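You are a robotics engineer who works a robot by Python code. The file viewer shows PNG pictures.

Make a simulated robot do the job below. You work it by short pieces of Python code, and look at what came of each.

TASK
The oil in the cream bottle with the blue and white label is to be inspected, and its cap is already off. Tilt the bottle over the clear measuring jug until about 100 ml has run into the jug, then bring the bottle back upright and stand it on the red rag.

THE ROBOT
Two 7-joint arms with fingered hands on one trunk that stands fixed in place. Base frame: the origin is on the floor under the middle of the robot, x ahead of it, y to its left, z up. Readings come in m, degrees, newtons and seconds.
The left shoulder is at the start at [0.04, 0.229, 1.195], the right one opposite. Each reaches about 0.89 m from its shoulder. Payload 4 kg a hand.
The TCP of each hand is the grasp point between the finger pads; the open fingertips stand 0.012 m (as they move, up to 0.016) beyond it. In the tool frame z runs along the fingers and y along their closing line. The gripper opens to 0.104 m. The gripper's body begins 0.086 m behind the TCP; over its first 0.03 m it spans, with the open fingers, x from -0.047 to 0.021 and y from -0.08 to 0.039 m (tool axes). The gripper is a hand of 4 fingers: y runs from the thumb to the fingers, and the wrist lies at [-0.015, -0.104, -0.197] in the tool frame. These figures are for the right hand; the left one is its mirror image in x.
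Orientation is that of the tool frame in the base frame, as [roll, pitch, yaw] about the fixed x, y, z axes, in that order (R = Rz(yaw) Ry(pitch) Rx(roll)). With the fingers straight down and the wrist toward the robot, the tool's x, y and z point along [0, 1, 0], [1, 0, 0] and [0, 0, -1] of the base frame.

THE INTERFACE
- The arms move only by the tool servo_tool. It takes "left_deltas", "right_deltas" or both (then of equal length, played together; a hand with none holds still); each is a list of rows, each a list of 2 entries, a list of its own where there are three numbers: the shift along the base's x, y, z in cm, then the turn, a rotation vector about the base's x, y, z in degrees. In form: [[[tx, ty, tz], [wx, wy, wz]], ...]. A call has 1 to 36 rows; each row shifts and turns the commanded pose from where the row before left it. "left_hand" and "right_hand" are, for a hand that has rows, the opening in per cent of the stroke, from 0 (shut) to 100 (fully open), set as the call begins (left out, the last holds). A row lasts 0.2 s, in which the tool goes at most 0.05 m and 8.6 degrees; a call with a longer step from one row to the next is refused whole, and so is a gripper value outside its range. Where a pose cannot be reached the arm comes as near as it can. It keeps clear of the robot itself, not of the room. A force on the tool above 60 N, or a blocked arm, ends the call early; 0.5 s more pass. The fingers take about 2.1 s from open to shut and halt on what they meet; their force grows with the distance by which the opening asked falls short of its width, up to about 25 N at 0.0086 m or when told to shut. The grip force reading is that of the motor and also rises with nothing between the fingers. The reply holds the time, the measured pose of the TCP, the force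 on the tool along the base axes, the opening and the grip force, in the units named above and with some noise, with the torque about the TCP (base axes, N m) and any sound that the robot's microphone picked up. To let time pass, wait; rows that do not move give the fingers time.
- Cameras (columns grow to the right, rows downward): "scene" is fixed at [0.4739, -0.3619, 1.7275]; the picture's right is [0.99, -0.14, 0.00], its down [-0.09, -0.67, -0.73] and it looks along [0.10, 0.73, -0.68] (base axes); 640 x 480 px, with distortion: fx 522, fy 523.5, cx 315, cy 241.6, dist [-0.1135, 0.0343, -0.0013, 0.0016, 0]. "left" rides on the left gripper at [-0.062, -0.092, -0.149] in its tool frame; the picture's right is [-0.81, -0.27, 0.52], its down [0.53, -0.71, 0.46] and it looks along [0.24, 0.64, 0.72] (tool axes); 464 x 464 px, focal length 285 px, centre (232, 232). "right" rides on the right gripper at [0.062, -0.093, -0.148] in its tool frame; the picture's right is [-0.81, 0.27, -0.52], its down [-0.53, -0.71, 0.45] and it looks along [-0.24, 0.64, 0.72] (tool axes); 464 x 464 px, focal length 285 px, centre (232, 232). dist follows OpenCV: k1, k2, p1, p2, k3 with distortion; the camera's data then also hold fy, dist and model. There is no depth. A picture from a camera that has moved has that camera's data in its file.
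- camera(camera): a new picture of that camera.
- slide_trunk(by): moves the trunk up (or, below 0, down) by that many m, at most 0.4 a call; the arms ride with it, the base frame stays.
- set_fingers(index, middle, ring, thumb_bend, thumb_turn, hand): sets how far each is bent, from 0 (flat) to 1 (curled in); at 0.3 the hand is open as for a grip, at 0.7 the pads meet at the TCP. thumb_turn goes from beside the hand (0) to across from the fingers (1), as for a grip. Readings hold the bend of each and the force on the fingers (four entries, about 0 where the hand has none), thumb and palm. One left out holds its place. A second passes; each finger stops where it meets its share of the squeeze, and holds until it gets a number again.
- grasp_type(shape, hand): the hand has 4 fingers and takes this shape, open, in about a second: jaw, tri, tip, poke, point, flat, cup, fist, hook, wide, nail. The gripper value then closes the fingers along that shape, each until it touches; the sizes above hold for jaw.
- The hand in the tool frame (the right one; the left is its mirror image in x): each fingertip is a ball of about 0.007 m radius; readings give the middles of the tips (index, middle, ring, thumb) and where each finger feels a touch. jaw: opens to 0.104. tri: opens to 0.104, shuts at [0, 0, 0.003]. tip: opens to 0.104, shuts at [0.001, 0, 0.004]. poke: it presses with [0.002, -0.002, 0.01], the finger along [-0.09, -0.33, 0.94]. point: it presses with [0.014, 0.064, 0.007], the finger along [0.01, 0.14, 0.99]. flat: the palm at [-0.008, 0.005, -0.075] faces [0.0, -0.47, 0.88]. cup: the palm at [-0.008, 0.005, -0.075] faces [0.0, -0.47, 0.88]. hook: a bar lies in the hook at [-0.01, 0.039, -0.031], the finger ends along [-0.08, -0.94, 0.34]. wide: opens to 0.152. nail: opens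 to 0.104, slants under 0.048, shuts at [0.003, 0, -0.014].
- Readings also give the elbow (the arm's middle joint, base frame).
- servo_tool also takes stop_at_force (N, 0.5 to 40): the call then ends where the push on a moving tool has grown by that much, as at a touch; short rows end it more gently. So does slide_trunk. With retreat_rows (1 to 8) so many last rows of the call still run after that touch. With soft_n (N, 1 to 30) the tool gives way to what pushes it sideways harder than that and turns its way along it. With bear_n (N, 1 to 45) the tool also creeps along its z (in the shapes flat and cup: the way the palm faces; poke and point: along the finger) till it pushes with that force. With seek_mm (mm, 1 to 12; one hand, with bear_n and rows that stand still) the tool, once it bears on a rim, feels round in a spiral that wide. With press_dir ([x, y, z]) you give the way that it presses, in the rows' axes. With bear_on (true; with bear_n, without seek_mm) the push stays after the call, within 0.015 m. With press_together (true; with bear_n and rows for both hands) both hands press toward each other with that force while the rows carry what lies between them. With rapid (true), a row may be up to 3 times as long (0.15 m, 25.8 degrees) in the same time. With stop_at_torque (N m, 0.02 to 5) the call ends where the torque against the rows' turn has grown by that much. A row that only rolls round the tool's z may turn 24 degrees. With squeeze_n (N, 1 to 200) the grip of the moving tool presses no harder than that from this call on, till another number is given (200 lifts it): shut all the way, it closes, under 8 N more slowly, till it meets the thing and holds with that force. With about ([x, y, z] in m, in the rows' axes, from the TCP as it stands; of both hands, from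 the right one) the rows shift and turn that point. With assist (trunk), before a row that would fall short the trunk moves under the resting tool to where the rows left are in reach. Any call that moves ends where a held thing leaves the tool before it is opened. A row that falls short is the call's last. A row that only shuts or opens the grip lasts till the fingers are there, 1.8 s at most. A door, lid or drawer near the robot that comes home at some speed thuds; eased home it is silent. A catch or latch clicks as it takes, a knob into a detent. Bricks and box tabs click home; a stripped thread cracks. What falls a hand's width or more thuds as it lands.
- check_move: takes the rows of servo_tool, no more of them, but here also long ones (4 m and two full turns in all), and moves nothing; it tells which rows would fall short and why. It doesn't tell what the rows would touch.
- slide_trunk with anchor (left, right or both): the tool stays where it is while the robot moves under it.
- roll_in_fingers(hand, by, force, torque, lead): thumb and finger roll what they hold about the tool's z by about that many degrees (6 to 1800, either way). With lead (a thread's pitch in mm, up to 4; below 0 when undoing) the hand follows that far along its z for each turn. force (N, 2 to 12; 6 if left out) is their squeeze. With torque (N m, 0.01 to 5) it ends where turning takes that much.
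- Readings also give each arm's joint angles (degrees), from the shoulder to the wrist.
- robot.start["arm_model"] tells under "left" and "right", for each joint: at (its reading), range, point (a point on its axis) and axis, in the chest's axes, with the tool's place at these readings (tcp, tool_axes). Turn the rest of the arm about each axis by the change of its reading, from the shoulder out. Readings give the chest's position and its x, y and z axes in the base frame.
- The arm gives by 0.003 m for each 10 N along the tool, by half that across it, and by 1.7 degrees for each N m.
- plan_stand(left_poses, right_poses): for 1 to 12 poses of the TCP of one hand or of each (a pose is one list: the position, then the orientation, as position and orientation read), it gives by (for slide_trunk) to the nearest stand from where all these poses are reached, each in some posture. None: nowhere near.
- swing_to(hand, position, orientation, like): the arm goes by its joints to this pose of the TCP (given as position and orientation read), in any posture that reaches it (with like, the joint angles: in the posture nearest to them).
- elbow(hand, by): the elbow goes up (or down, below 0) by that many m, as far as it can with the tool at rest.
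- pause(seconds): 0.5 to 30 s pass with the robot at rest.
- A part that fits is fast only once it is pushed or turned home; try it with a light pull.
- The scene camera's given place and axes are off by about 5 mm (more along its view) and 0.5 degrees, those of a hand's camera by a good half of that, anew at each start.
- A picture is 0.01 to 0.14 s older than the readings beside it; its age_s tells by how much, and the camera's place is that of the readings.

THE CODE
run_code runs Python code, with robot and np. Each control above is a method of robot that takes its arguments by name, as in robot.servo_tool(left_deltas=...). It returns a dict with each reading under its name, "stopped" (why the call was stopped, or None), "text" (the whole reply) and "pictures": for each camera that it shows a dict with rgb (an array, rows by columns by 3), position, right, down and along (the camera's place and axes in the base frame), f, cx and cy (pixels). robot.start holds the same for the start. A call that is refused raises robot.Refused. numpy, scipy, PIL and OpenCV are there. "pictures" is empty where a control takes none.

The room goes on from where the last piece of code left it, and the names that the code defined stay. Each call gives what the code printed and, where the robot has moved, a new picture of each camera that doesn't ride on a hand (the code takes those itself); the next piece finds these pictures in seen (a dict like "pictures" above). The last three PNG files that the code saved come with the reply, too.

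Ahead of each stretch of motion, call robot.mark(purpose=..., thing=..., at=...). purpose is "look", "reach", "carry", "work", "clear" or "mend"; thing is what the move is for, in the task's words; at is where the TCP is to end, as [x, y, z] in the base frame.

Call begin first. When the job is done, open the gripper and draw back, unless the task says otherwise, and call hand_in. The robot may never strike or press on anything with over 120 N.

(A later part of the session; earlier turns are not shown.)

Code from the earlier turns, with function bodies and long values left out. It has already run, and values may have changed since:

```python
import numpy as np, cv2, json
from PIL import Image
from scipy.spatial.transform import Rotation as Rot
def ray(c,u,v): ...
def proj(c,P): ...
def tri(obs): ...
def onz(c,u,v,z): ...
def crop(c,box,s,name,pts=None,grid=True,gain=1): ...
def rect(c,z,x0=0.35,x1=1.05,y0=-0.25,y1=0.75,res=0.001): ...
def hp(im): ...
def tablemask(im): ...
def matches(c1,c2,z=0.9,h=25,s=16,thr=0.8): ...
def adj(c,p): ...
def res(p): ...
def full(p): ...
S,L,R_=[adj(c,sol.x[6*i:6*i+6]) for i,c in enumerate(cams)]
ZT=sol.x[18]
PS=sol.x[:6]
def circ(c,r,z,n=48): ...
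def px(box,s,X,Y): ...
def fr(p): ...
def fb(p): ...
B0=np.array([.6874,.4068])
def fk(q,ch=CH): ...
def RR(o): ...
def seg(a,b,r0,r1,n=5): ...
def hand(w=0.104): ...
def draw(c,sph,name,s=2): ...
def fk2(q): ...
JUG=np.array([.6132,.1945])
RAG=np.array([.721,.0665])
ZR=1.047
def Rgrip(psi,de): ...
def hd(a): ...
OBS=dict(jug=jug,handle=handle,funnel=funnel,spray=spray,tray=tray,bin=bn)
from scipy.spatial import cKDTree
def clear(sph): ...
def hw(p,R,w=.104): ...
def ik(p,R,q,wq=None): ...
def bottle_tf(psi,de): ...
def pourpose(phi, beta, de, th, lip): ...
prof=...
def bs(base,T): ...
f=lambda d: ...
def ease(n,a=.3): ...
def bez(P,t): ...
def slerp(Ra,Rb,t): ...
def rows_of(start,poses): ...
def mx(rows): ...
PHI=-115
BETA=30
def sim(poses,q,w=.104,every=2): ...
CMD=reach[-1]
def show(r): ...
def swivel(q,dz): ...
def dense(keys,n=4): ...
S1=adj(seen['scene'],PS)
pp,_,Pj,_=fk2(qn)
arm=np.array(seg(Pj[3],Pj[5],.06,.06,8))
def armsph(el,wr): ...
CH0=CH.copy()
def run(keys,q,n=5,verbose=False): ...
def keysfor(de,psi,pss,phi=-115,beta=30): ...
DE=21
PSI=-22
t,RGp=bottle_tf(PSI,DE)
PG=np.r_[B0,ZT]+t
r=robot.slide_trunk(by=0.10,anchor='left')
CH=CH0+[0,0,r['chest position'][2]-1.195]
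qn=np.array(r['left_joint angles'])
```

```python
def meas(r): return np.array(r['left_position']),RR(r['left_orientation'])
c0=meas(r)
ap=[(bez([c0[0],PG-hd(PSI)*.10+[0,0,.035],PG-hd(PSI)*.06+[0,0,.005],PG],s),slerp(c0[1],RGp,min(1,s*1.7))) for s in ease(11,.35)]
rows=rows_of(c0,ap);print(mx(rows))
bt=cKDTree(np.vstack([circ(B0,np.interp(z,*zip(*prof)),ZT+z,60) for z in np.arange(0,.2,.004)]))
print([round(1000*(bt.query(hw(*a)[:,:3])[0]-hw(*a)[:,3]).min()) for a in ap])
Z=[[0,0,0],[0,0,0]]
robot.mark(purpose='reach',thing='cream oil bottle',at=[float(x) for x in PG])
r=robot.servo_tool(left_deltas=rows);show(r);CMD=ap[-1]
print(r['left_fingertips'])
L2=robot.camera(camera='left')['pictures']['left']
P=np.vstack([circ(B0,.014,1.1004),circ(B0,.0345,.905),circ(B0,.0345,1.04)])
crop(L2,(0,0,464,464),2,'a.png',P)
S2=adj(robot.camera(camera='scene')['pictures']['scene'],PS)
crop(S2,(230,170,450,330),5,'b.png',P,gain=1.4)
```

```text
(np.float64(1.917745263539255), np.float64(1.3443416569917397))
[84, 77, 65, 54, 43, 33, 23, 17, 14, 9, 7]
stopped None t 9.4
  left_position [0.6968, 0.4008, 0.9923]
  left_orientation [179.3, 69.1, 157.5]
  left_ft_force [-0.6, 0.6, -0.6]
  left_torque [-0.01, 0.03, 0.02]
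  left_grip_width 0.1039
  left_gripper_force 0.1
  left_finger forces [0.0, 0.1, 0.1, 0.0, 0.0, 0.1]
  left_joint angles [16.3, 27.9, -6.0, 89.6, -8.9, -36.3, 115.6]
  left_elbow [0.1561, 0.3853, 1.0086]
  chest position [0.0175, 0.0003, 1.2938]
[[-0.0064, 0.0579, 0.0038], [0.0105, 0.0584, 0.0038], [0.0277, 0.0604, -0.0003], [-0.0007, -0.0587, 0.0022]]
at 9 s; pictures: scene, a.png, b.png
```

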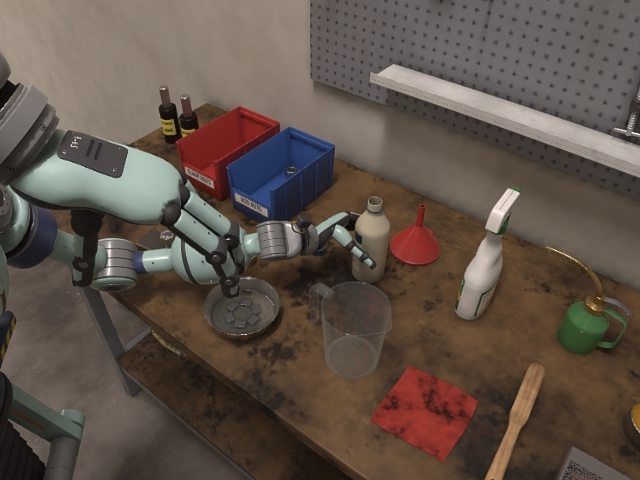

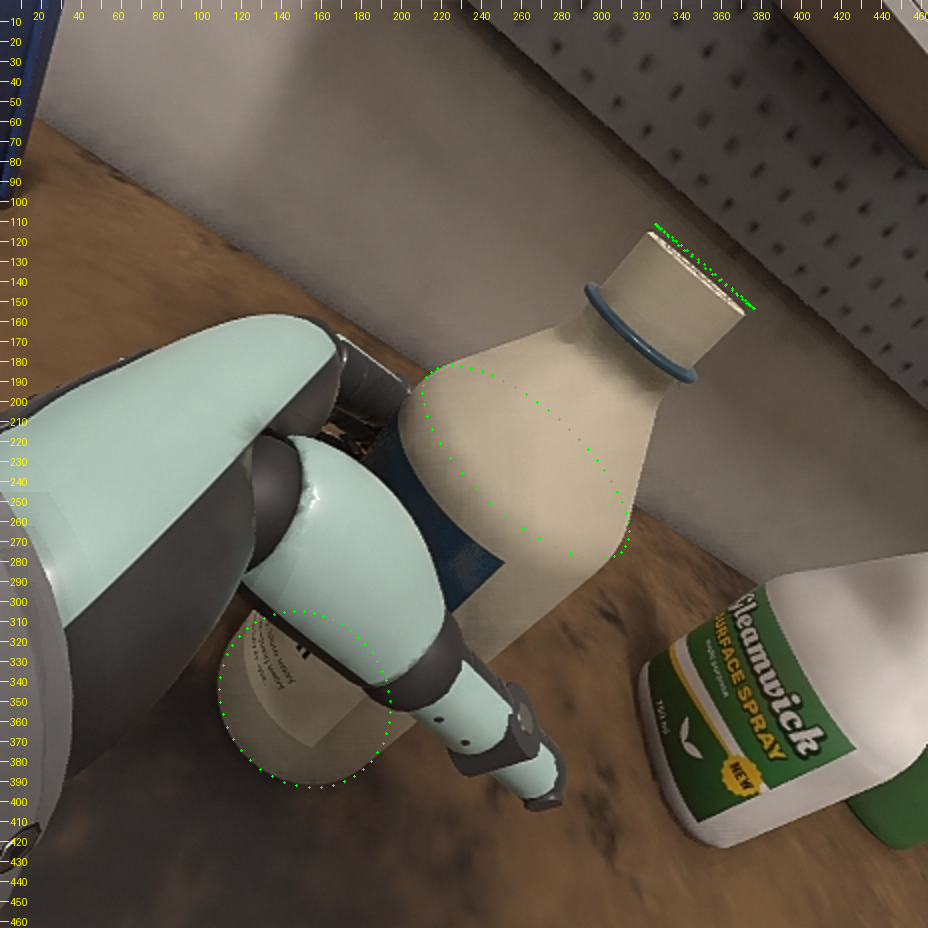

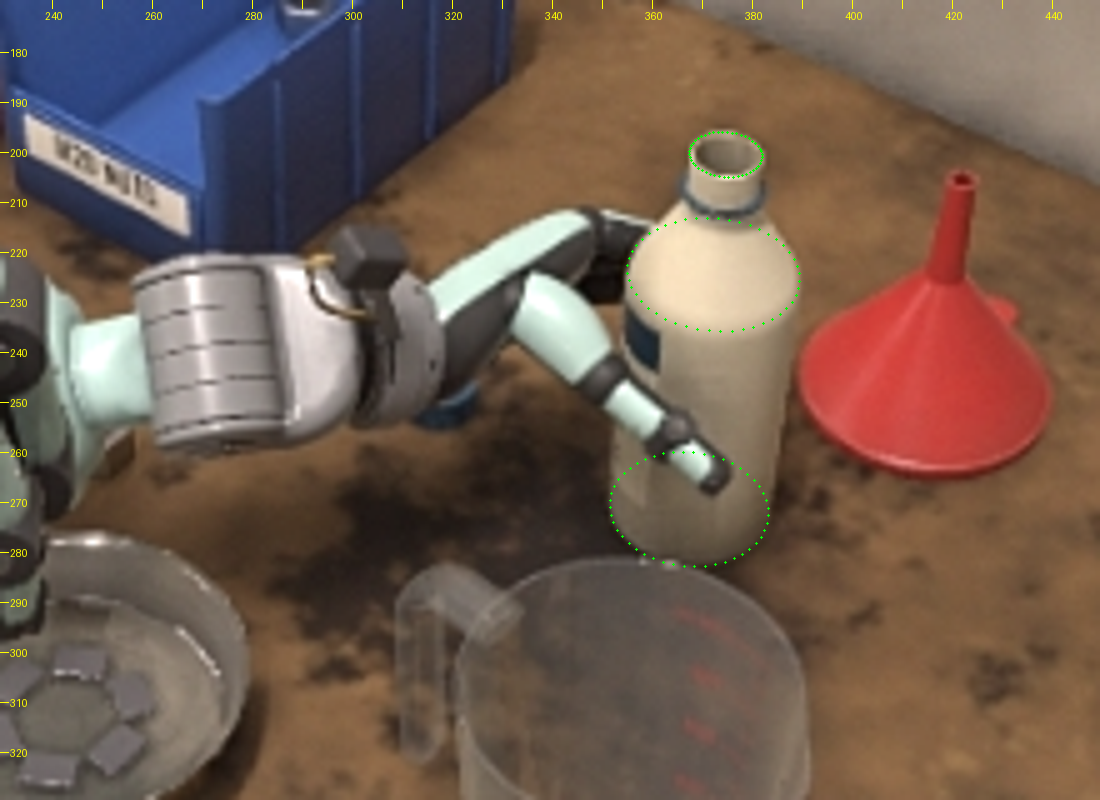

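```python
rr=robot.camera(camera='left');print(rr.get('left_position'),rr.get('left_orientation'))
c0=meas(rr) if 'left_position' in rr else meas(r)
d=(PG-c0[0])*100;print(d)
r=robot.servo_tool(left_deltas=[[list(map(float,d)),[0,0,0]],Z,Z,Z,Z],left_hand=84);print(r['text'])
r0_=r
r=robot.servo_tool(left_deltas=[Z]*3,left_hand=0);print(r['text'])
L3=robot.camera(camera='left')['pictures']['left']
crop(L3,(0,0,464,464),2,'a.png',P)
S2=adj(robot.camera(camera='scene')['pictures']['scene'],PS)
crop(S2,(230,170,450,330),5,'b.png',P,gain=1.4)
```

```text
None None
[ 0.4508  0.0381 -0.3027]
clock: 10.7
left_position: [0.7014, 0.4002, 0.9883]
left_orientation: [179.3, 69.1, 157.5]
left_ft_force: [0.6, -0.1, -0.1]
left_mean force: [0.11, -0.3, -0.01]
left_torque: [-0.03, 0.01, 0.02]
left_grip_width: 0.0863
left_gripper_force: 0.1
left_shape: jaw
left_bend: [0.37, 0.37, 0.36, 0.36, 0.98]
left_finger forces: [0.0, 0.1, 0.1, 0.1, 0.0, 0.0]
left_fingertips: [[-0.0063, 0.0502, 0.0048], [0.0115, 0.0504, 0.0037], [0.0277, 0.0517, 0.0002], [-0.0005, -0.0508, 0.0024]]
left_joint angles: [17.0, 27.4, -6.1, 88.1, -9.2, -35.4, 115.6]
left_elbow: [0.1583, 0.3849, 1.0115]
right_position: [0.3805, -0.0573, 1.4233]
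right_orientation: [180.0, 0.1, 89.8]
right_ft_force: [-0.4, 1.1, -0.7]
right_mean force: [-0.12, 0.09, -0.34]
right_torque: [0.0, 0.0, -0.02]
right_grip_width: 0.1038
right_gripper_force: 0.0
right_shape: jaw
right_bend: [0.3, 0.3, 0.3, 0.3, 0.97]
right_finger forces: [0.0, 0.1, 0.0, 0.1, 0.0, 0.1]
right_fingertips: [[0.0062, 0.0578, 0.0022], [-0.0118, 0.0593, 0.0039], [-0.0282, 0.0595, 0.0008], [-0.0001, -0.0589, 0.0023]]
right_joint angles: [135.4, 29.4, -76.2, 111.1, -77.2, 104.0, -95.9]
right_elbow: [0.255, -0.3729, 1.5223]
left joints allow a turn about the tool's z of: [130.0, -170.0]
trunk travel left (down, up): [-0.5, 0.007]
chest position: [0.0177, 0.0003, 1.2938]
chest axes: [[0.9999, 0.0, -0.0136], [0.0, 1.0, 0.0], [0.0136, 0.0, 0.9999]]
clock: 12.9
left_position: [0.7017, 0.4, 0.9885]
left_orientation: [179.0, 69.0, 157.2]
left_ft_force: [0.0, -0.9, 0.3]
left_mean force: [0.31, -0.27, 0.0]
left_torque: [-0.04, -0.04, -0.01]
left_grip_width: 0.0512
left_gripper_force: 25.0
left_shape: jaw
left_bend: [0.5, 0.48, 0.46, 0.52, 1.0]
left_finger forces: [16.3, 7.3, 3.2, 0.0, 27.4, 0.0]
left_fingertips: [[-0.0068, 0.0334, 0.0036], [0.0116, 0.0366, 0.0041], [0.0278, 0.038, 0.0002], [-0.001, -0.0326, 0.0037]]
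left_touch: [[-0.0065, 0.0315, -0.0018], [0.0108, 0.0306, 0.0029], [0.0283, 0.0349, -0.0011], [0.0005, -0.0294, -0.001]]
left_joint angles: [17.0, 27.4, -6.1, 88.1, -9.4, -35.3, 115.6]
left_elbow: [0.1623, 0.3849, 1.0104]
right_position: [0.3805, -0.0574, 1.4233]
right_orientation: [180.0, 0.1, 89.8]
right_ft_force: [0.2, 0.3, -0.8]
right_mean force: [0.12, 0.12, 0.16]
right_torque: [-0.02, -0.02, -0.04]
right_grip_width: 0.1038
right_gripper_force: 0.0
right_shape: jaw
right_bend: [0.3, 0.3, 0.3, 0.3, 0.97]
right_finger forces: [0.1, 0.0, 0.0, 0.1, 0.1, 0.0]
right_fingertips: [[0.0062, 0.0578, 0.0022], [-0.0118, 0.0593, 0.0039], [-0.0282, 0.0595, 0.0008], [-0.0001, -0.0589, 0.0023]]
right_joint angles: [135.4, 29.4, -76.2, 111.1, -77.2, 104.0, -95.9]
right_elbow: [0.255, -0.3729, 1.5223]
left joints allow a turn about the tool's z of: [130.0, -170.0]
trunk travel left (down, up): [-0.5, 0.007]
chest position: [0.0177, 0.0002, 1.2938]
chest axes: [[0.9999, 0.0, -0.0136], [0.0, 1.0, 0.0001], [0.0136, -0.0001, 0.9999]]
at 13 s; pictures: scene, a.png, b.png
```

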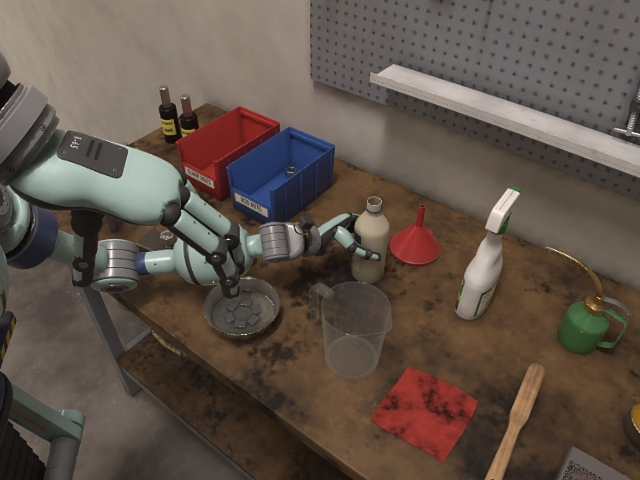

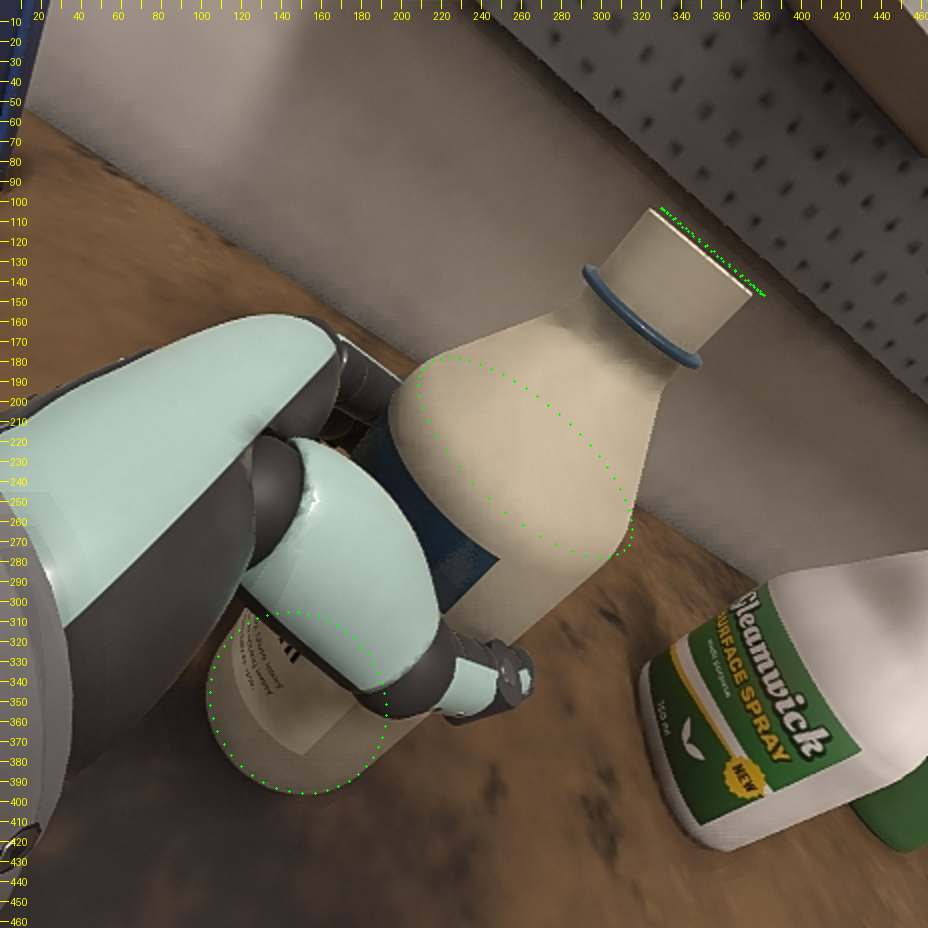

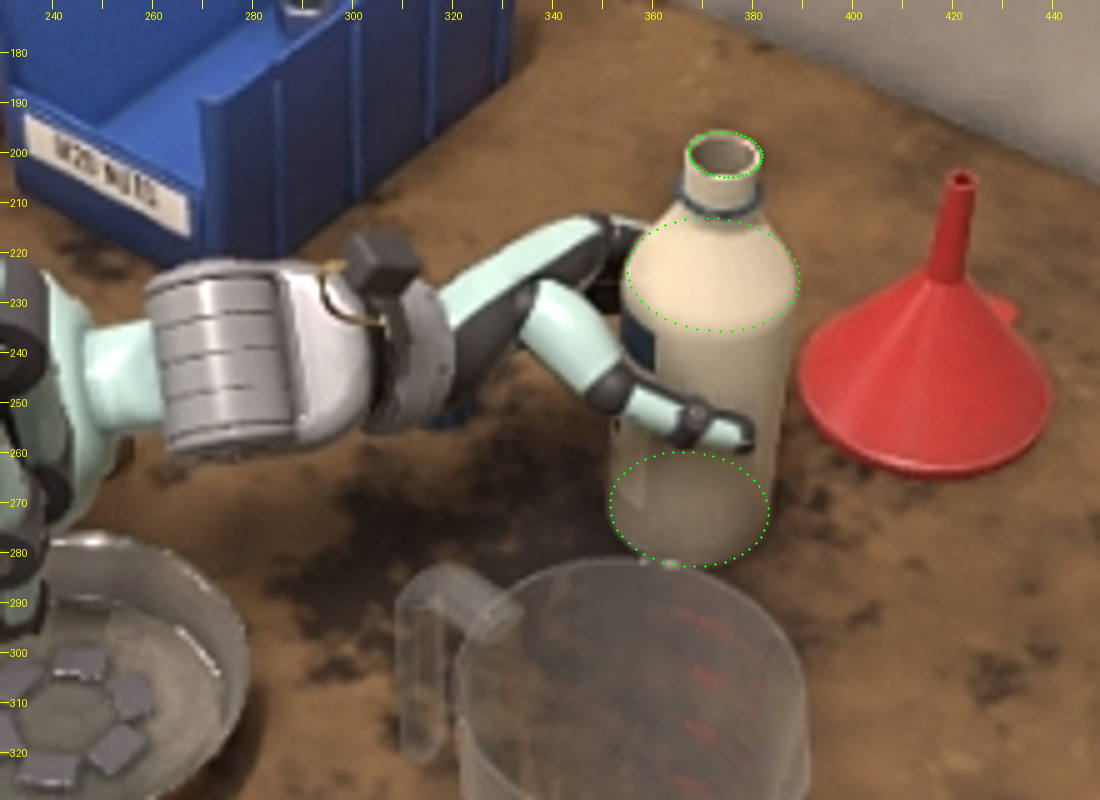

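```python
G0=meas(r)
B1=np.array([.6864,.4070])
def axdist(c,u,v,ctr):
    o,d=ray(c,u,v);t=((ctr-o[:2])@d[:2])/(d[:2]@d[:2]);p=o+d*t
    return round(np.linalg.norm(p[:2]-ctr)*1000,1),round((p[2]-ZT)*1000,1)
for side in([(650,209),(620,243),(584,302),(560,315),(500,340),(450,357),(420,372),(395,400)],[(752,295),(720,328),(668,382),(657,405),(648,450),(638,500),(628,535),(605,563),(560,602),(440,710)]):
    print([axdist(L3,X/2-.5,Y/2-.5,B1) for X,Y in side])
# references of the empty jug
def grab(cam,n):
    ps=[robot.camera(camera=cam)['pictures'][cam] for _ in range(n)]
    c=dict(ps[-1]);c['avg']=np.mean([p['rgb'].astype(float) for p in ps],0);c['sd']=np.std([p['rgb'].astype(float) for p in ps],0);c['rgb']=np.clip(c['avg']+.5,0,255).astype('uint8');return c
SE=adj(grab('scene',4),PS);RE=grab('right',4)
print(SE['sd'].mean(),RE['sd'].mean())
crop(RE,(0,100,190,280),5,'a.png',np.vstack([circ(JUG,.059,ZR),circ(JUG,.049,.902)]),gain=1.3)
print(robot.camera(camera='scene')['text'])
```

```text
[(np.float64(15.1), np.float64(197.6)), (np.float64(15.5), np.float64(189.1)), (np.float64(13.3), np.float64(175.0)), (np.float64(15.6), np.float64(169.4)), (np.float64(23.0), np.float64(156.1)), (np.float64(30.2), np.float64(145.3)), (np.float64(34.0), np.float64(137.7)), (np.float64(35.0), np.float64(127.2))]
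[(np.float64(12.5), np.float64(197.8)), (np.float64(12.7), np.float64(189.2)), (np.float64(13.1), np.float64(174.0)), (np.float64(15.0), np.float64(168.6)), (np.float64(21.0), np.float64(159.9)), (np.float64(28.0), np.float64(150.0)), (np.float64(32.6), np.float64(142.5)), (np.float64(34.1), np.float64(133.1)), (np.float64(34.2), np.float64(115.9)), (np.float64(35.7), np.float64(57.5))]
0.6031303659872889 2.5682773993596424
taken
at 13 s; pictures: a.png
```

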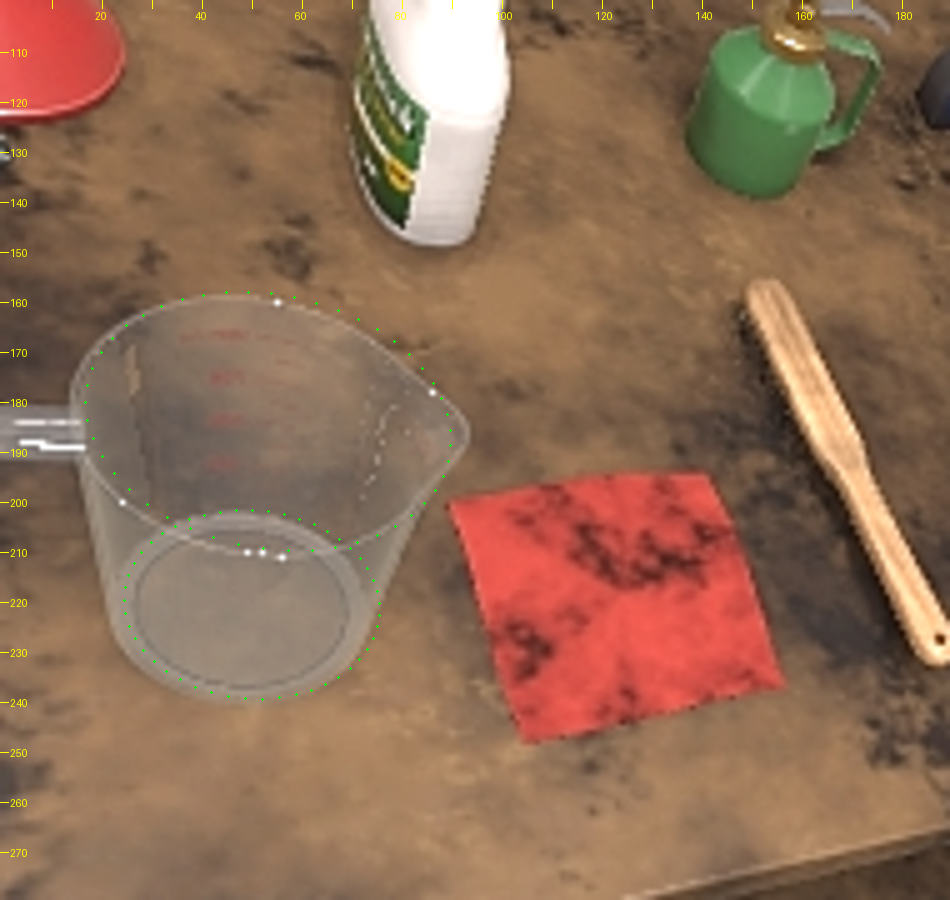

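```python
prof=[(0,.031),(.004,.0345),(.135,.0345),(.141,.033),(.147,.0295),(.158,.022),(.169,.0153),(.174,.0133),(.178,.014),(.198,.014)]
zz,xx=np.meshgrid(np.arange(.002,.198,.0005),np.arange(-.035,.035,.00025),indexing='ij')
rin=np.interp(zz,*zip(*prof))-.0013
wgt=2*np.sqrt(np.clip(rin**2-xx**2,0,None))*.0005*.00025*1e6
def Vret(th,head=0):
    a=np.radians(th);h=zz*np.cos(a)-xx*np.sin(a);hl=.198*np.cos(a)-.0127*np.sin(a)
    return wgt[h<hl+head].sum()
print([(t,round(Vret(t))) for t in(0,30,40,45,50,55,60,63,66,69,72,74,76,78,80,82,84,86,88,90,93,96)])
BP=np.vstack([circ([0,0],np.interp(z,*zip(*prof)),z,24) for z in np.arange(0,.1985,.006)])
# grasp transform: tool in the bottle's base frame (bottle frame = base axes at the grasp)
TB=G0[0]-np.r_[B1,ZT];RB=G0[1];PSI0=np.degrees(np.arctan2(RB[1,2],RB[0,2]));print(TB,PSI0)
def bpose(base,T): return base+T@TB,T@RB
def Tof(psi,th,phi=PHI): return Rot.from_rotvec(hd(phi+90)*np.radians(th)).as_matrix()@Rot.from_euler('z',psi-PSI0,degrees=True).as_matrix()
def lip_pose(th,h,d,phi=PHI):
    Tt=Rot.from_rotvec(hd(phi+90)*np.radians(th)).as_matrix()
    base=np.r_[JUG,ZR+h]-hd(phi)*d-Tt@(hd(phi)*.014+[0,0,.198]);T=Tof(phi+90-BETA,th,phi)
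    return base,T
for th,h,d in((30,.12,.06),(40,.095,.03),(45,.085,.02),(50,.078,.015),(55,.07,.013),(60,.064,.012),(65,.058,.012),(70,.052,.012),(75,.046,.012),(80,.04,.012),(85,.036,.012),(90,.032,.012),(95,.03,.012)):
    b,T=lip_pose(th,h,d);p,R=bpose(b,T)
    print(th,np.round(p,3),f(clear(hw(p,R,.052))),'bottle',f(clear(bs(b,T))))
```

```text
[(0, 544), (30, 540), (40, 538), (45, 537), (50, 536), (55, 531), (60, 521), (63, 512), (66, 500), (69, 484), (72, 462), (74, 443), (76, 417), (78, 384), (80, 345), (82, 303), (84, 261), (86, 218), (88, 175), (90, 136), (93, 79), (96, 36)]
[ 0.0153 -0.007   0.0872] -21.728871031377714
30 [0.677 0.297 1.074] {'jug': 28, 'handle': 63} bottle {'jug': 41}
40 [0.67  0.284 1.06 ] {'jug': 15, 'handle': 43} bottle {'jug': 19, 'handle': 57}
45 [0.669 0.281 1.057] {'jug': 14, 'handle': 37} bottle {'jug': 13, 'handle': 52}
50 [0.67  0.282 1.058] {'jug': 17, 'handle': 36} bottle {'jug': 11, 'handle': 50}
55 [0.671 0.285 1.057] {'jug': 21, 'handle': 37} bottle {'jug': 11, 'handle': 49}
60 [0.673 0.289 1.06 ] {'jug': 26, 'handle': 39} bottle {'jug': 12, 'handle': 49}
65 [0.674 0.292 1.063] {'jug': 31, 'handle': 42} bottle {'jug': 12, 'handle': 50}
70 [0.676 0.295 1.066] {'jug': 35, 'handle': 40} bottle {'jug': 13, 'handle': 51}
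75 [0.677 0.298 1.069] {'jug': 39, 'handle': 35} bottle {'jug': 13, 'handle': 51}
80 [0.678 0.299 1.073] {'jug': 42, 'handle': 30} bottle {'jug': 14, 'handle': 51}
85 [0.678 0.3   1.078] {'jug': 45, 'handle': 28} bottle {'jug': 15, 'handle': 53}
90 [0.678 0.3   1.084] {'jug': 47, 'handle': 25} bottle {'jug': 16, 'handle': 53}
95 [0.678 0.299 1.092] {'jug': 50, 'handle': 24} bottle {'jug': 19, 'handle': 55}
at 13 s; pictures: none, as the robot has not moved
```

```python
from scipy.interpolate import PchipInterpolator as PC
def hof(th): return float(np.interp(th,[30,40,50,60,70,80,90,100],[.122,.104,.088,.073,.06,.048,.04,.036]))
def dof(th): return float(np.interp(th,[30,40,50,60,100],[.05,.026,.015,.012,.012]))
def state(th): 
    b,T=lip_pose(th,hof(th),dof(th));return b,T
def path(keys,n,a=.25):
    "keys: (tcp position, tool heading, tilt)"
    K=np.array([np.r_[p,ps,th] for p,ps,th in keys])
    dl=np.sqrt((np.diff(K[:,:3],axis=0)**2).sum(1)+(np.diff(K[:,3:],axis=0)**2).sum(1)*(.0035**2))
    s=np.r_[0,np.cumsum(dl)];F=PC(s/s[-1],K)
    return [(k[:3],Tof(k[3],k[4])@RB) for k in F(ease(n,a))]
def kst(th): return (bpose(*state(th))[0],PHI+90-BETA,th)
def bottle_of(p,R): T=R@RB.T;return p-T@TB,T
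def report(ps,every=2,w=.052):
    for p,R in ps[::every]+[ps[-1]]:
        b,T=bottle_of(p,R);print(np.round(p,3),round(np.degrees(np.arccos(min(1,T[2,2])))),f(clear(hw(p,R,w))),'B',f(clear(bs(b,T))))
keys=[(G0[0],PSI0,0),(G0[0]+[-.001,-.002,.04],PSI0-1,0),(np.array([.693,.36,1.072]),-38,12),(np.array([.680,.312,1.078]),-52,28),kst(40),kst(52)]
ps=path(keys,22);rows=rows_of(G0,ps);print(mx(rows));report(ps)
print(robot.check_move(left_deltas=rows)['text'][:200])
```

```text
(np.float64(1.4381323867306497), np.float64(4.8631243240890125))
[0.702 0.4   0.991] 0 {'handle': 62, 'funnel': 65, 'tray': 63, 'tab': 51, 'table': 50} B {'funnel': 45, 'tab': 3, 'table': 3}
[0.701 0.399 1.012] 0 {'handle': 65} B {'funnel': 52, 'tab': 24, 'table': 24}
[0.7   0.396 1.037] 0 {} B {'funnel': 68, 'tab': 49, 'table': 48}
[0.697 0.382 1.058] 5 {} B {'tab': 68, 'table': 68}
[0.694 0.363 1.071] 11 {} B {}
[0.689 0.345 1.075] 17 {} B {}
[0.684 0.326 1.077] 23 {'jug': 56} B {'jug': 69}
[0.678 0.306 1.077] 30 {'jug': 37, 'handle': 69} B {'jug': 50}
[0.669 0.282 1.071] 37 {'jug': 13, 'handle': 47} B {'jug': 24, 'handle': 62}
[0.669 0.28  1.068] 46 {'jug': 13, 'handle': 42} B {'jug': 20, 'handle': 58}
[0.67  0.283 1.068] 51 {'jug': 18, 'handle': 43} B {'jug': 19, 'handle': 56}
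[0.67  0.283 1.068] 52 {'jug': 18, 'handle': 43} B {'jug': 19, 'handle': 56}
every row is in reach
left fingertips at the last pose, as now bent (base frame): [[0.696, 0.287, 1.09], [0.7, 0.303, 1.085], [0.7, 0.32, 1.081], [0.651, 0.274, 1.043]]
at 13 s; pictures: scene
```

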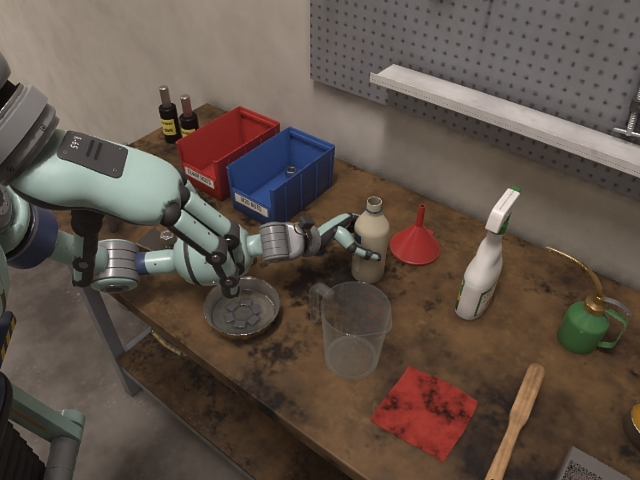

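```python
def hof(th): return float(np.interp(th,[30,40,50,60,70,80,90,100],[.13,.112,.094,.076,.06,.048,.04,.036]))
def dof(th): return float(np.interp(th,[30,40,50,60,70,100],[.07,.045,.027,.017,.013,.012]))
keys=[(G0[0],PSI0,0),(G0[0]+[-.001,-.002,.04],PSI0-1,0),(np.array([.695,.365,1.072]),-38,12),(np.array([.685,.322,1.081]),-52,28),kst(40),kst(52)]
ps=path(keys,21);rows=rows_of(G0,ps);print(mx(rows));report(ps,2,.075)
report([bpose(*state(t)) for t in(55,60,65,70,75,80,85,90)],1,.075)
robot.mark(purpose='carry',thing='cream oil bottle, to above the measuring jug',at=[float(x) for x in ps[-1][0]])
r=robot.servo_tool(left_deltas=rows+[Z]*8);show(r);print(r.get('left_mean force'));CMD=ps[-1];TH=52
print(CMD[0],Rot.from_matrix(meas(r)[1]@CMD[1].T).as_rotvec(degrees=True))
def look(r,name='a.png'):
    b,T=bottle_of(*meas(r))
    P=np.vstack([circ([0,0],.014,.198,24)@T.T+b,circ([0,0],.0345,.135)@T.T+b,circ([0,0],.0345,.004)@T.T+b])
    print('tilt',np.degrees(np.arccos(T[2,2])))
    c=adj(robot.camera(camera='scene')['pictures']['scene'],PS);crop(c,(290,190,440,385),6,'a.png',P,gain=1.4)
    c=robot.camera(camera='left')['pictures']['left'];crop(c,(0,0,464,464),2,'b.png',P)
    c=robot.camera(camera='right')['pictures']['right'];crop(c,(0,100,140,250),6,'c.png',P,gain=1.3)
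look(r)
```

```text
(np.float64(1.3691095105352606), np.float64(5.0819356300560905))
[0.702 0.4   0.992] 0 {'handle': 62, 'funnel': 58, 'tray': 63, 'tab': 51, 'table': 51} B {'funnel': 45, 'tab': 3, 'table': 3}
[0.701 0.399 1.013] 0 {'handle': 66} B {'funnel': 53, 'tab': 25, 'table': 25}
[0.7   0.395 1.039] 1 {} B {'funnel': 69, 'tab': 50, 'table': 50}
[0.698 0.382 1.06 ] 6 {} B {'tab': 69, 'table': 69}
[0.695 0.365 1.072] 12 {} B {}
[0.692 0.348 1.077] 18 {'jug': 66} B {}
[0.687 0.33  1.081] 25 {'jug': 52} B {}
[0.682 0.311 1.08 ] 32 {'jug': 35, 'handle': 69} B {'jug': 56}
[0.676 0.297 1.077] 41 {'jug': 23, 'handle': 55} B {'jug': 40}
[0.675 0.293 1.074] 49 {'jug': 23, 'handle': 50} B {'jug': 33, 'handle': 68}
[0.675 0.293 1.073] 52 {'jug': 24, 'handle': 49} B {'jug': 30, 'handle': 65}
[0.675 0.293 1.073] 52 {'jug': 24, 'handle': 49} B {'jug': 30, 'handle': 65}
[0.675 0.293 1.072] 55 {'jug': 26, 'handle': 48} B {'jug': 28, 'handle': 63}
[0.675 0.293 1.072] 60 {'jug': 28, 'handle': 46} B {'jug': 25, 'handle': 59}
[0.676 0.295 1.073] 65 {'jug': 32, 'handle': 47} B {'jug': 23, 'handle': 57}
[0.676 0.296 1.074] 70 {'jug': 35, 'handle': 45} B {'jug': 20, 'handle': 56}
[0.677 0.298 1.077] 75 {'jug': 39, 'handle': 40} B {'jug': 21, 'handle': 56}
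[0.678 0.3   1.081] 80 {'jug': 43, 'handle': 35} B {'jug': 21, 'handle': 56}
[0.678 0.3   1.086] 85 {'jug': 47, 'handle': 32} B {'jug': 22, 'handle': 57}
[0.678 0.3   1.092] 90 {'jug': 49, 'handle': 29} B {'jug': 24, 'handle': 58}
[0.678 0.3   1.092] 90 {'jug': 49, 'handle': 29} B {'jug': 24, 'handle': 58}
stopped None t 18.8
  left_position [0.6758, 0.2952, 1.0745]
  left_orientation [130.6, 25.8, 84.6]
  left_ft_force [-0.4, -1.0, -4.5]
  left_torque [-0.09, 0.0, -0.02]
  left_grip_width 0.0508
  left_gripper_force 24.7
  left_finger forces [15.7, 6.9, 2.9, 0.0, 29.0, 0.1]
  left_joint angles [22.5, 47.6, -26.6, 102.7, -7.5, -24.0, 84.3]
  left_elbow [0.1596, 0.474, 1.0802]
  chest position [0.0178, -0.0001, 1.2943]
[-0.2, -0.07, -4.8]
[0.6747 0.293  1.073 ] [-0.3969 -0.0091 -0.2438]
tilt 51.64471569206302
at 19 s; pictures: scene, a.png, b.png, c.png
```

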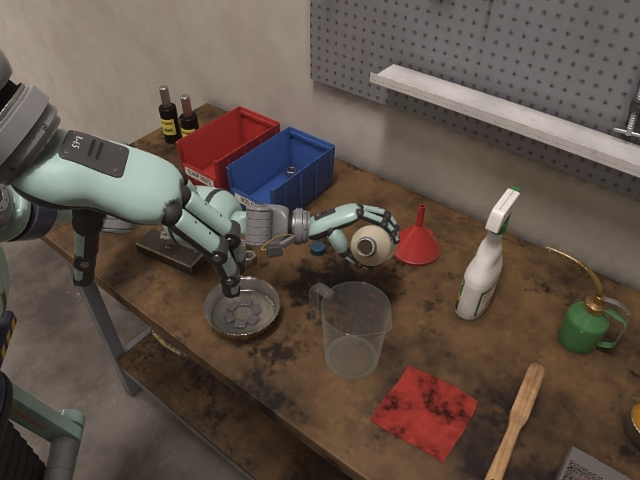

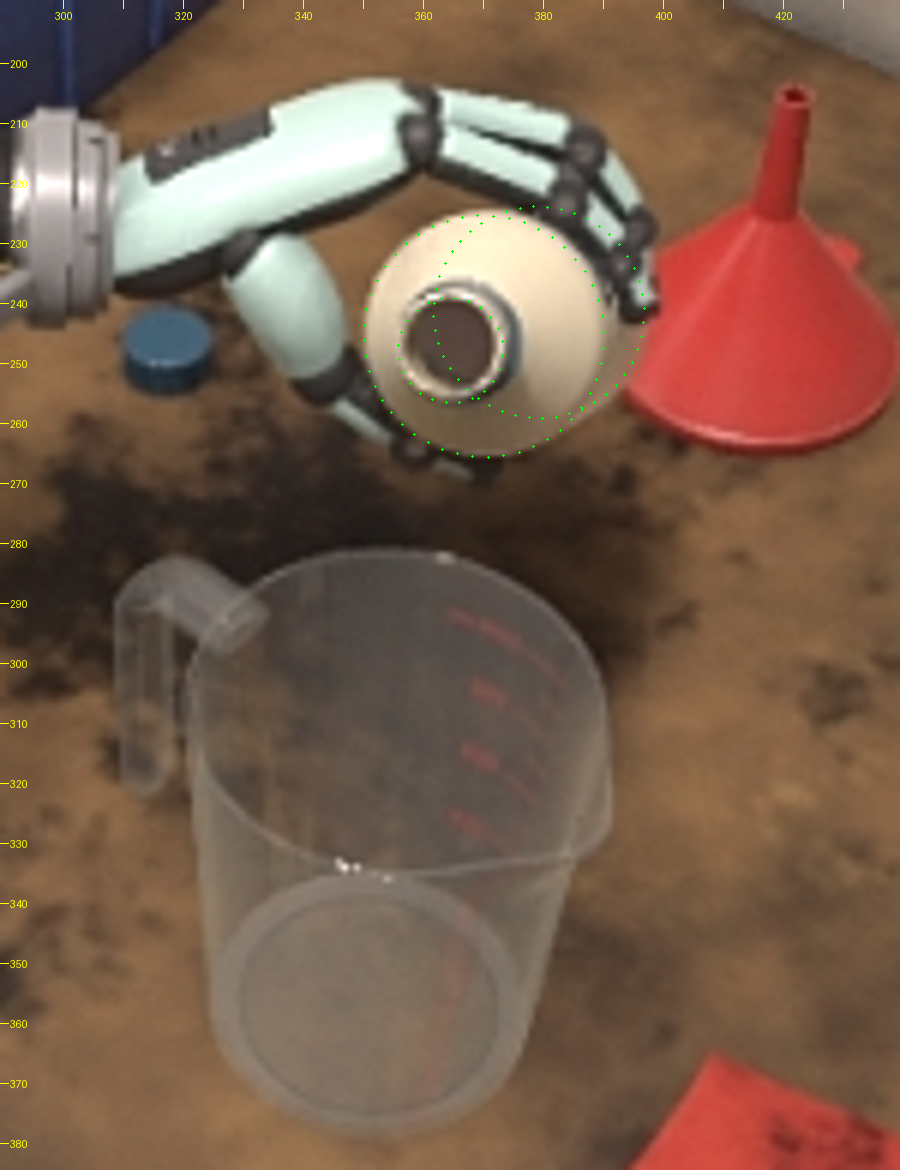

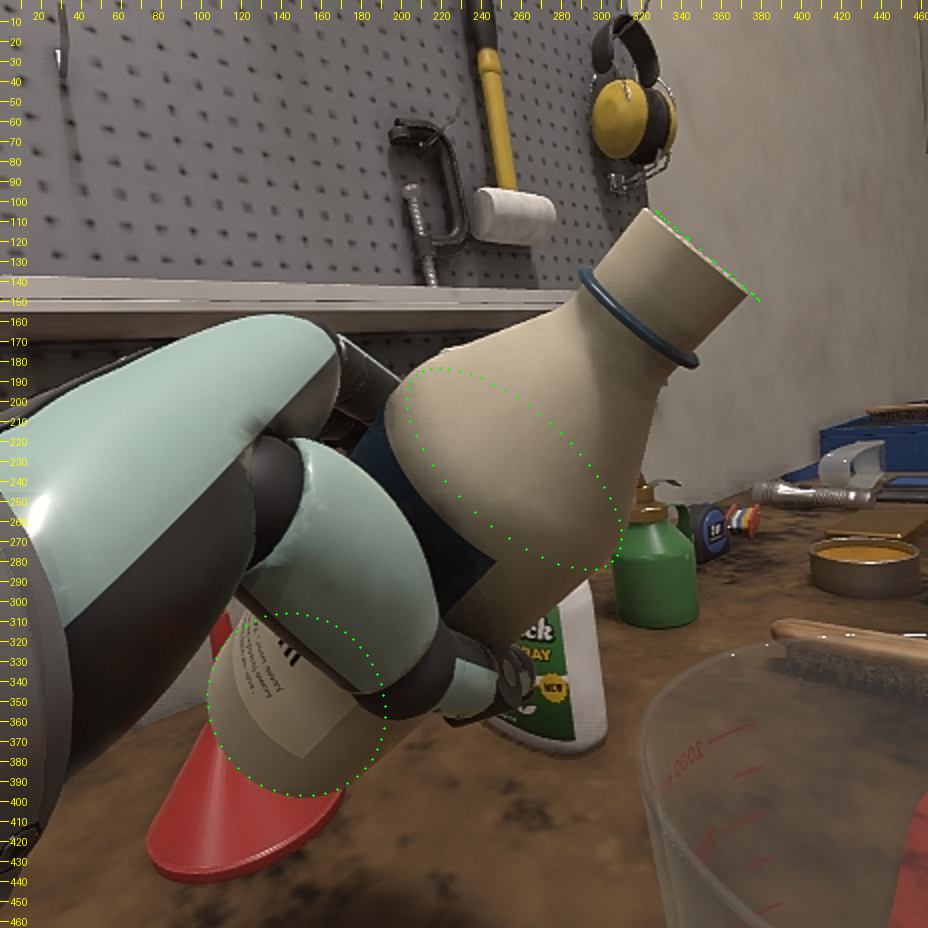

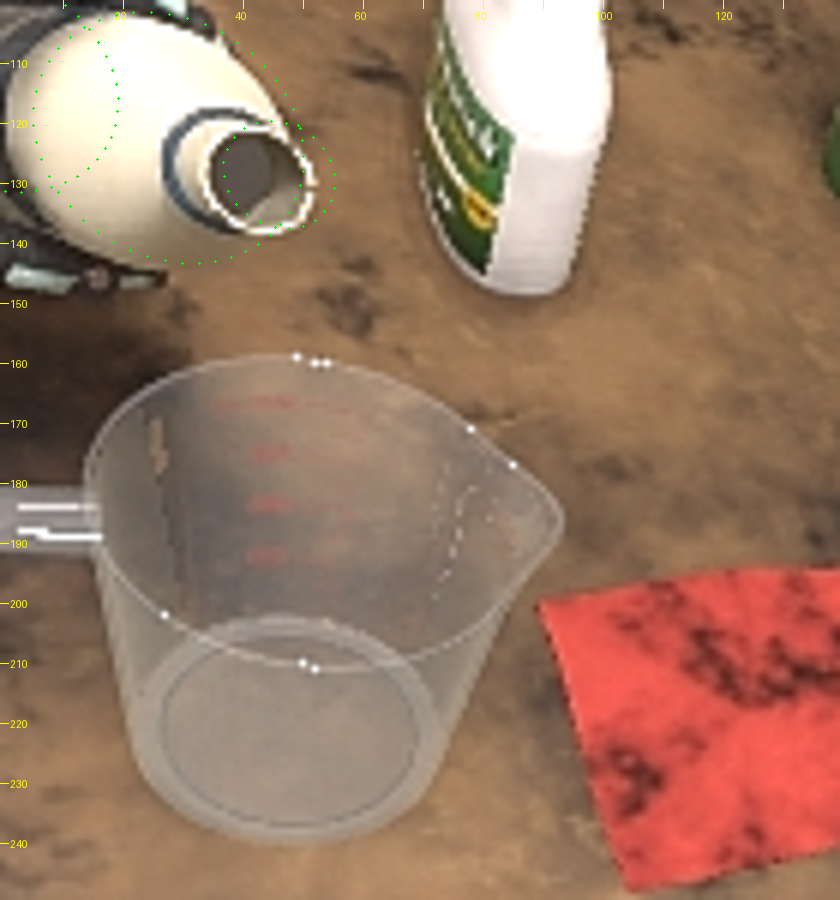

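```python
SE=adj(grab('scene',4),PS);RE=grab('right',4)
def tilt_to(th,n,still=0,a=.35):
    global CMD,TH
    ps=[bpose(*state(TH+(th-TH)*s)) for s in ease(n,a)]
    rows=rows_of(CMD,ps)
    r=robot.servo_tool(left_deltas=rows+[Z]*still);CMD=ps[-1];TH=th
    b,T=bottle_of(*meas(r))
    print('t',r['clock'],'stopped',r['stopped'],'tilt %.1f'%np.degrees(np.arccos(T[2,2])),'F',r.get('left_mean force'),'pos',r['left_position'],'el',r['left_elbow'],r['left_finger forces'])
    return r
robot.mark(purpose='work',thing='cream oil bottle, pour about 100 ml into the measuring jug',at=[float(x) for x in bpose(*state(78))[0]])
r=tilt_to(66,10,2)
def look(r=None):
    c=adj(robot.camera(camera='scene')['pictures']['scene'],PS);crop(c,(300,215,420,385),7,'a.png',gain=1.4)
    l=robot.camera(camera='left')['pictures']['left'];crop(l,(0,0,464,464),2,'b.png')
    d=robot.camera(camera='right')['pictures']['right'];crop(d,(0,110,120,250),7,'c.png',gain=1.3)
    return c,l,d
V1=look()
```

```text
t 21.3 stopped None tilt 65.8 F [-0.21, 0.21, -4.89] pos [0.6782, 0.2972, 1.0716] el [0.1529, 0.4638, 1.0668] [16.3, 7.5, 2.9, 0.0, 30.6, 0.1]
at 22 s; pictures: scene, a.png, b.png, c.png
```

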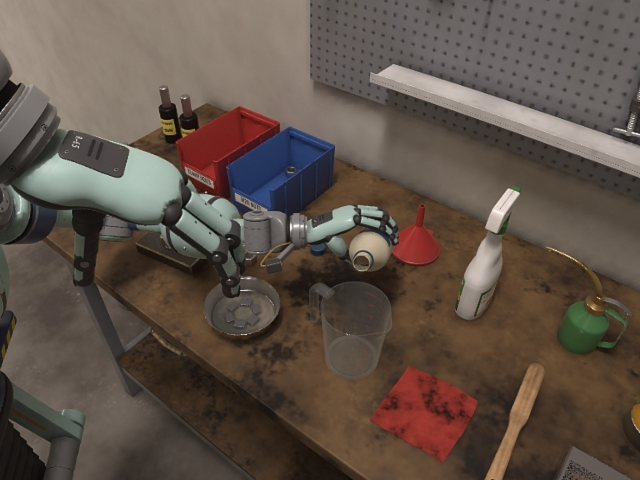

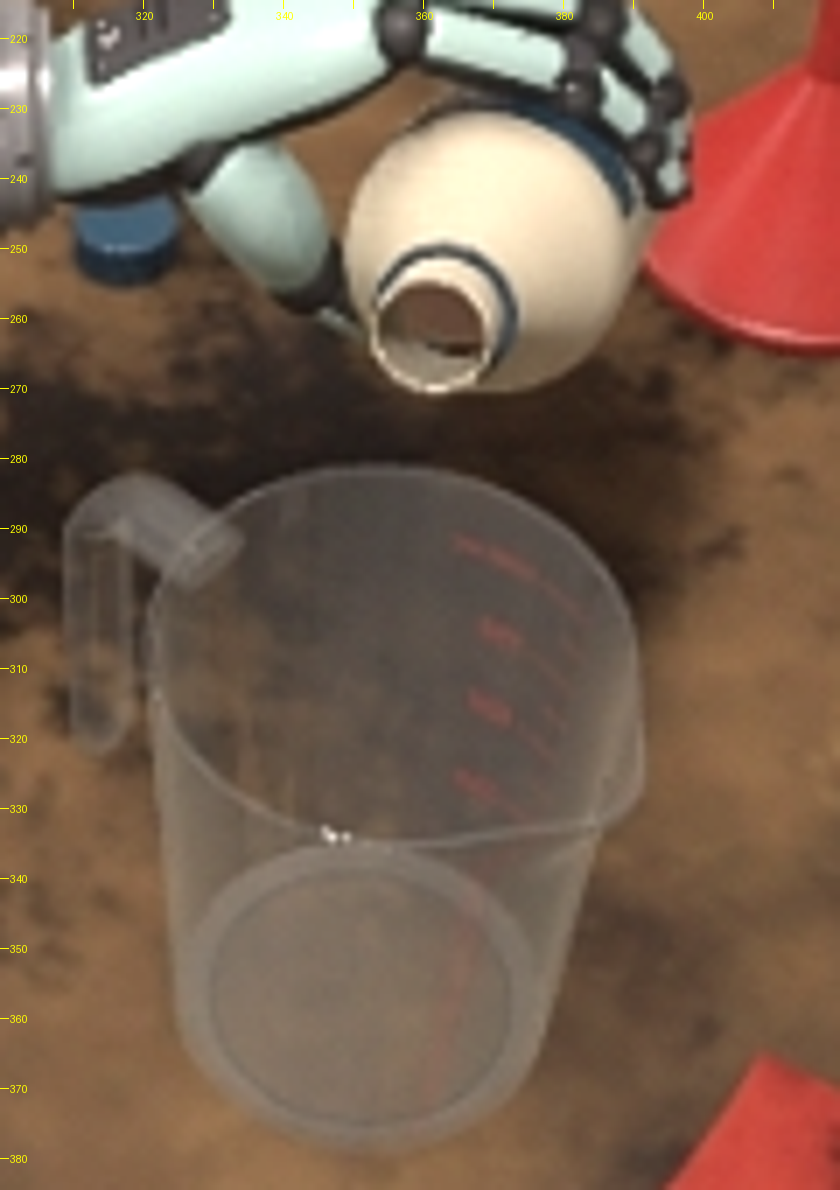

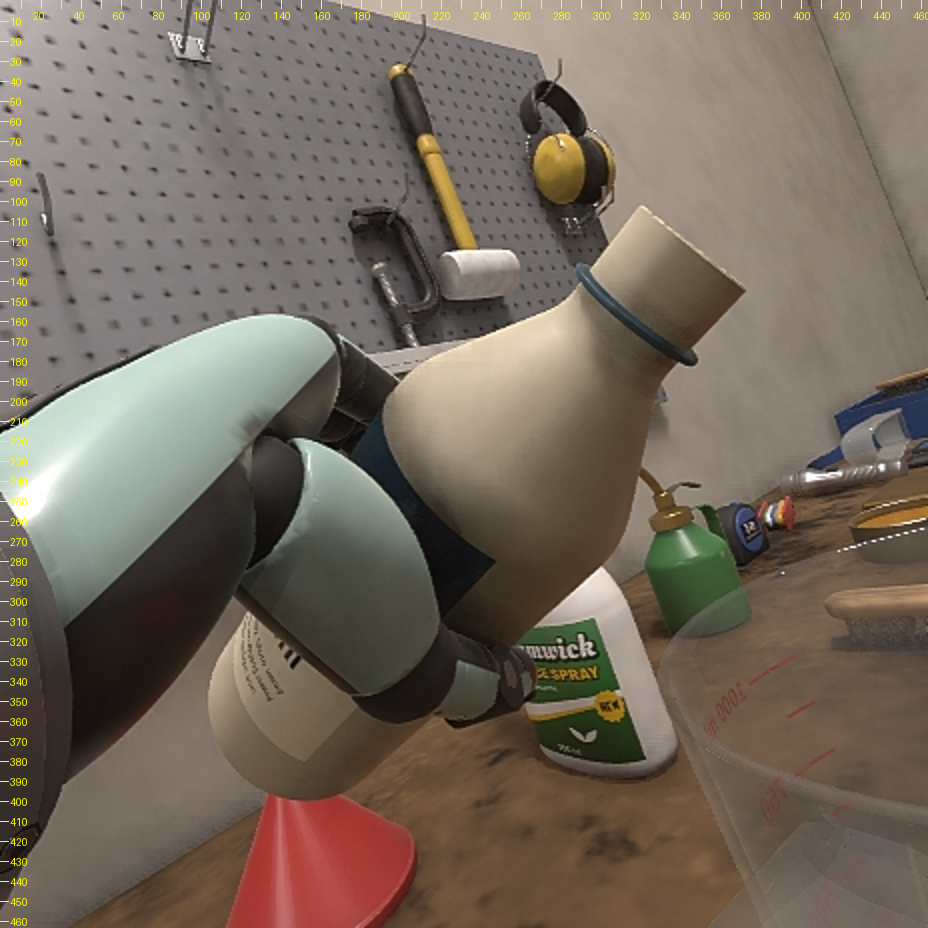

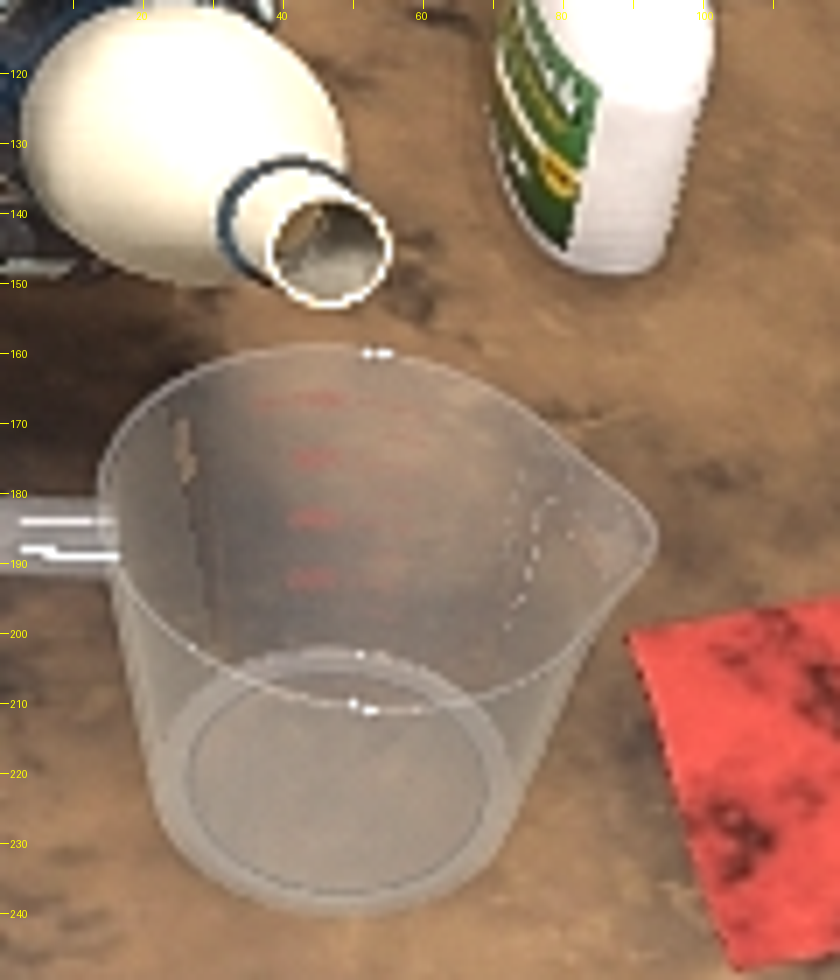

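```python
print([(h,round(Vret(65.8,-h/1000))) for h in(6,8,10,12,14)])
r=tilt_to(73,6,2)
V2=look()
```

```text
[(6, 474), (8, 464), (10, 454), (12, 443), (14, 432)]
t 24.1 stopped None tilt 72.8 F [-0.06, -0.19, -4.86] pos [0.6784, 0.2991, 1.0744] el [0.1517, 0.4583, 1.067] [16.2, 7.4, 2.8, 0.0, 30.6, 0.1]
at 25 s; pictures: scene, a.png, b.png, c.png
```

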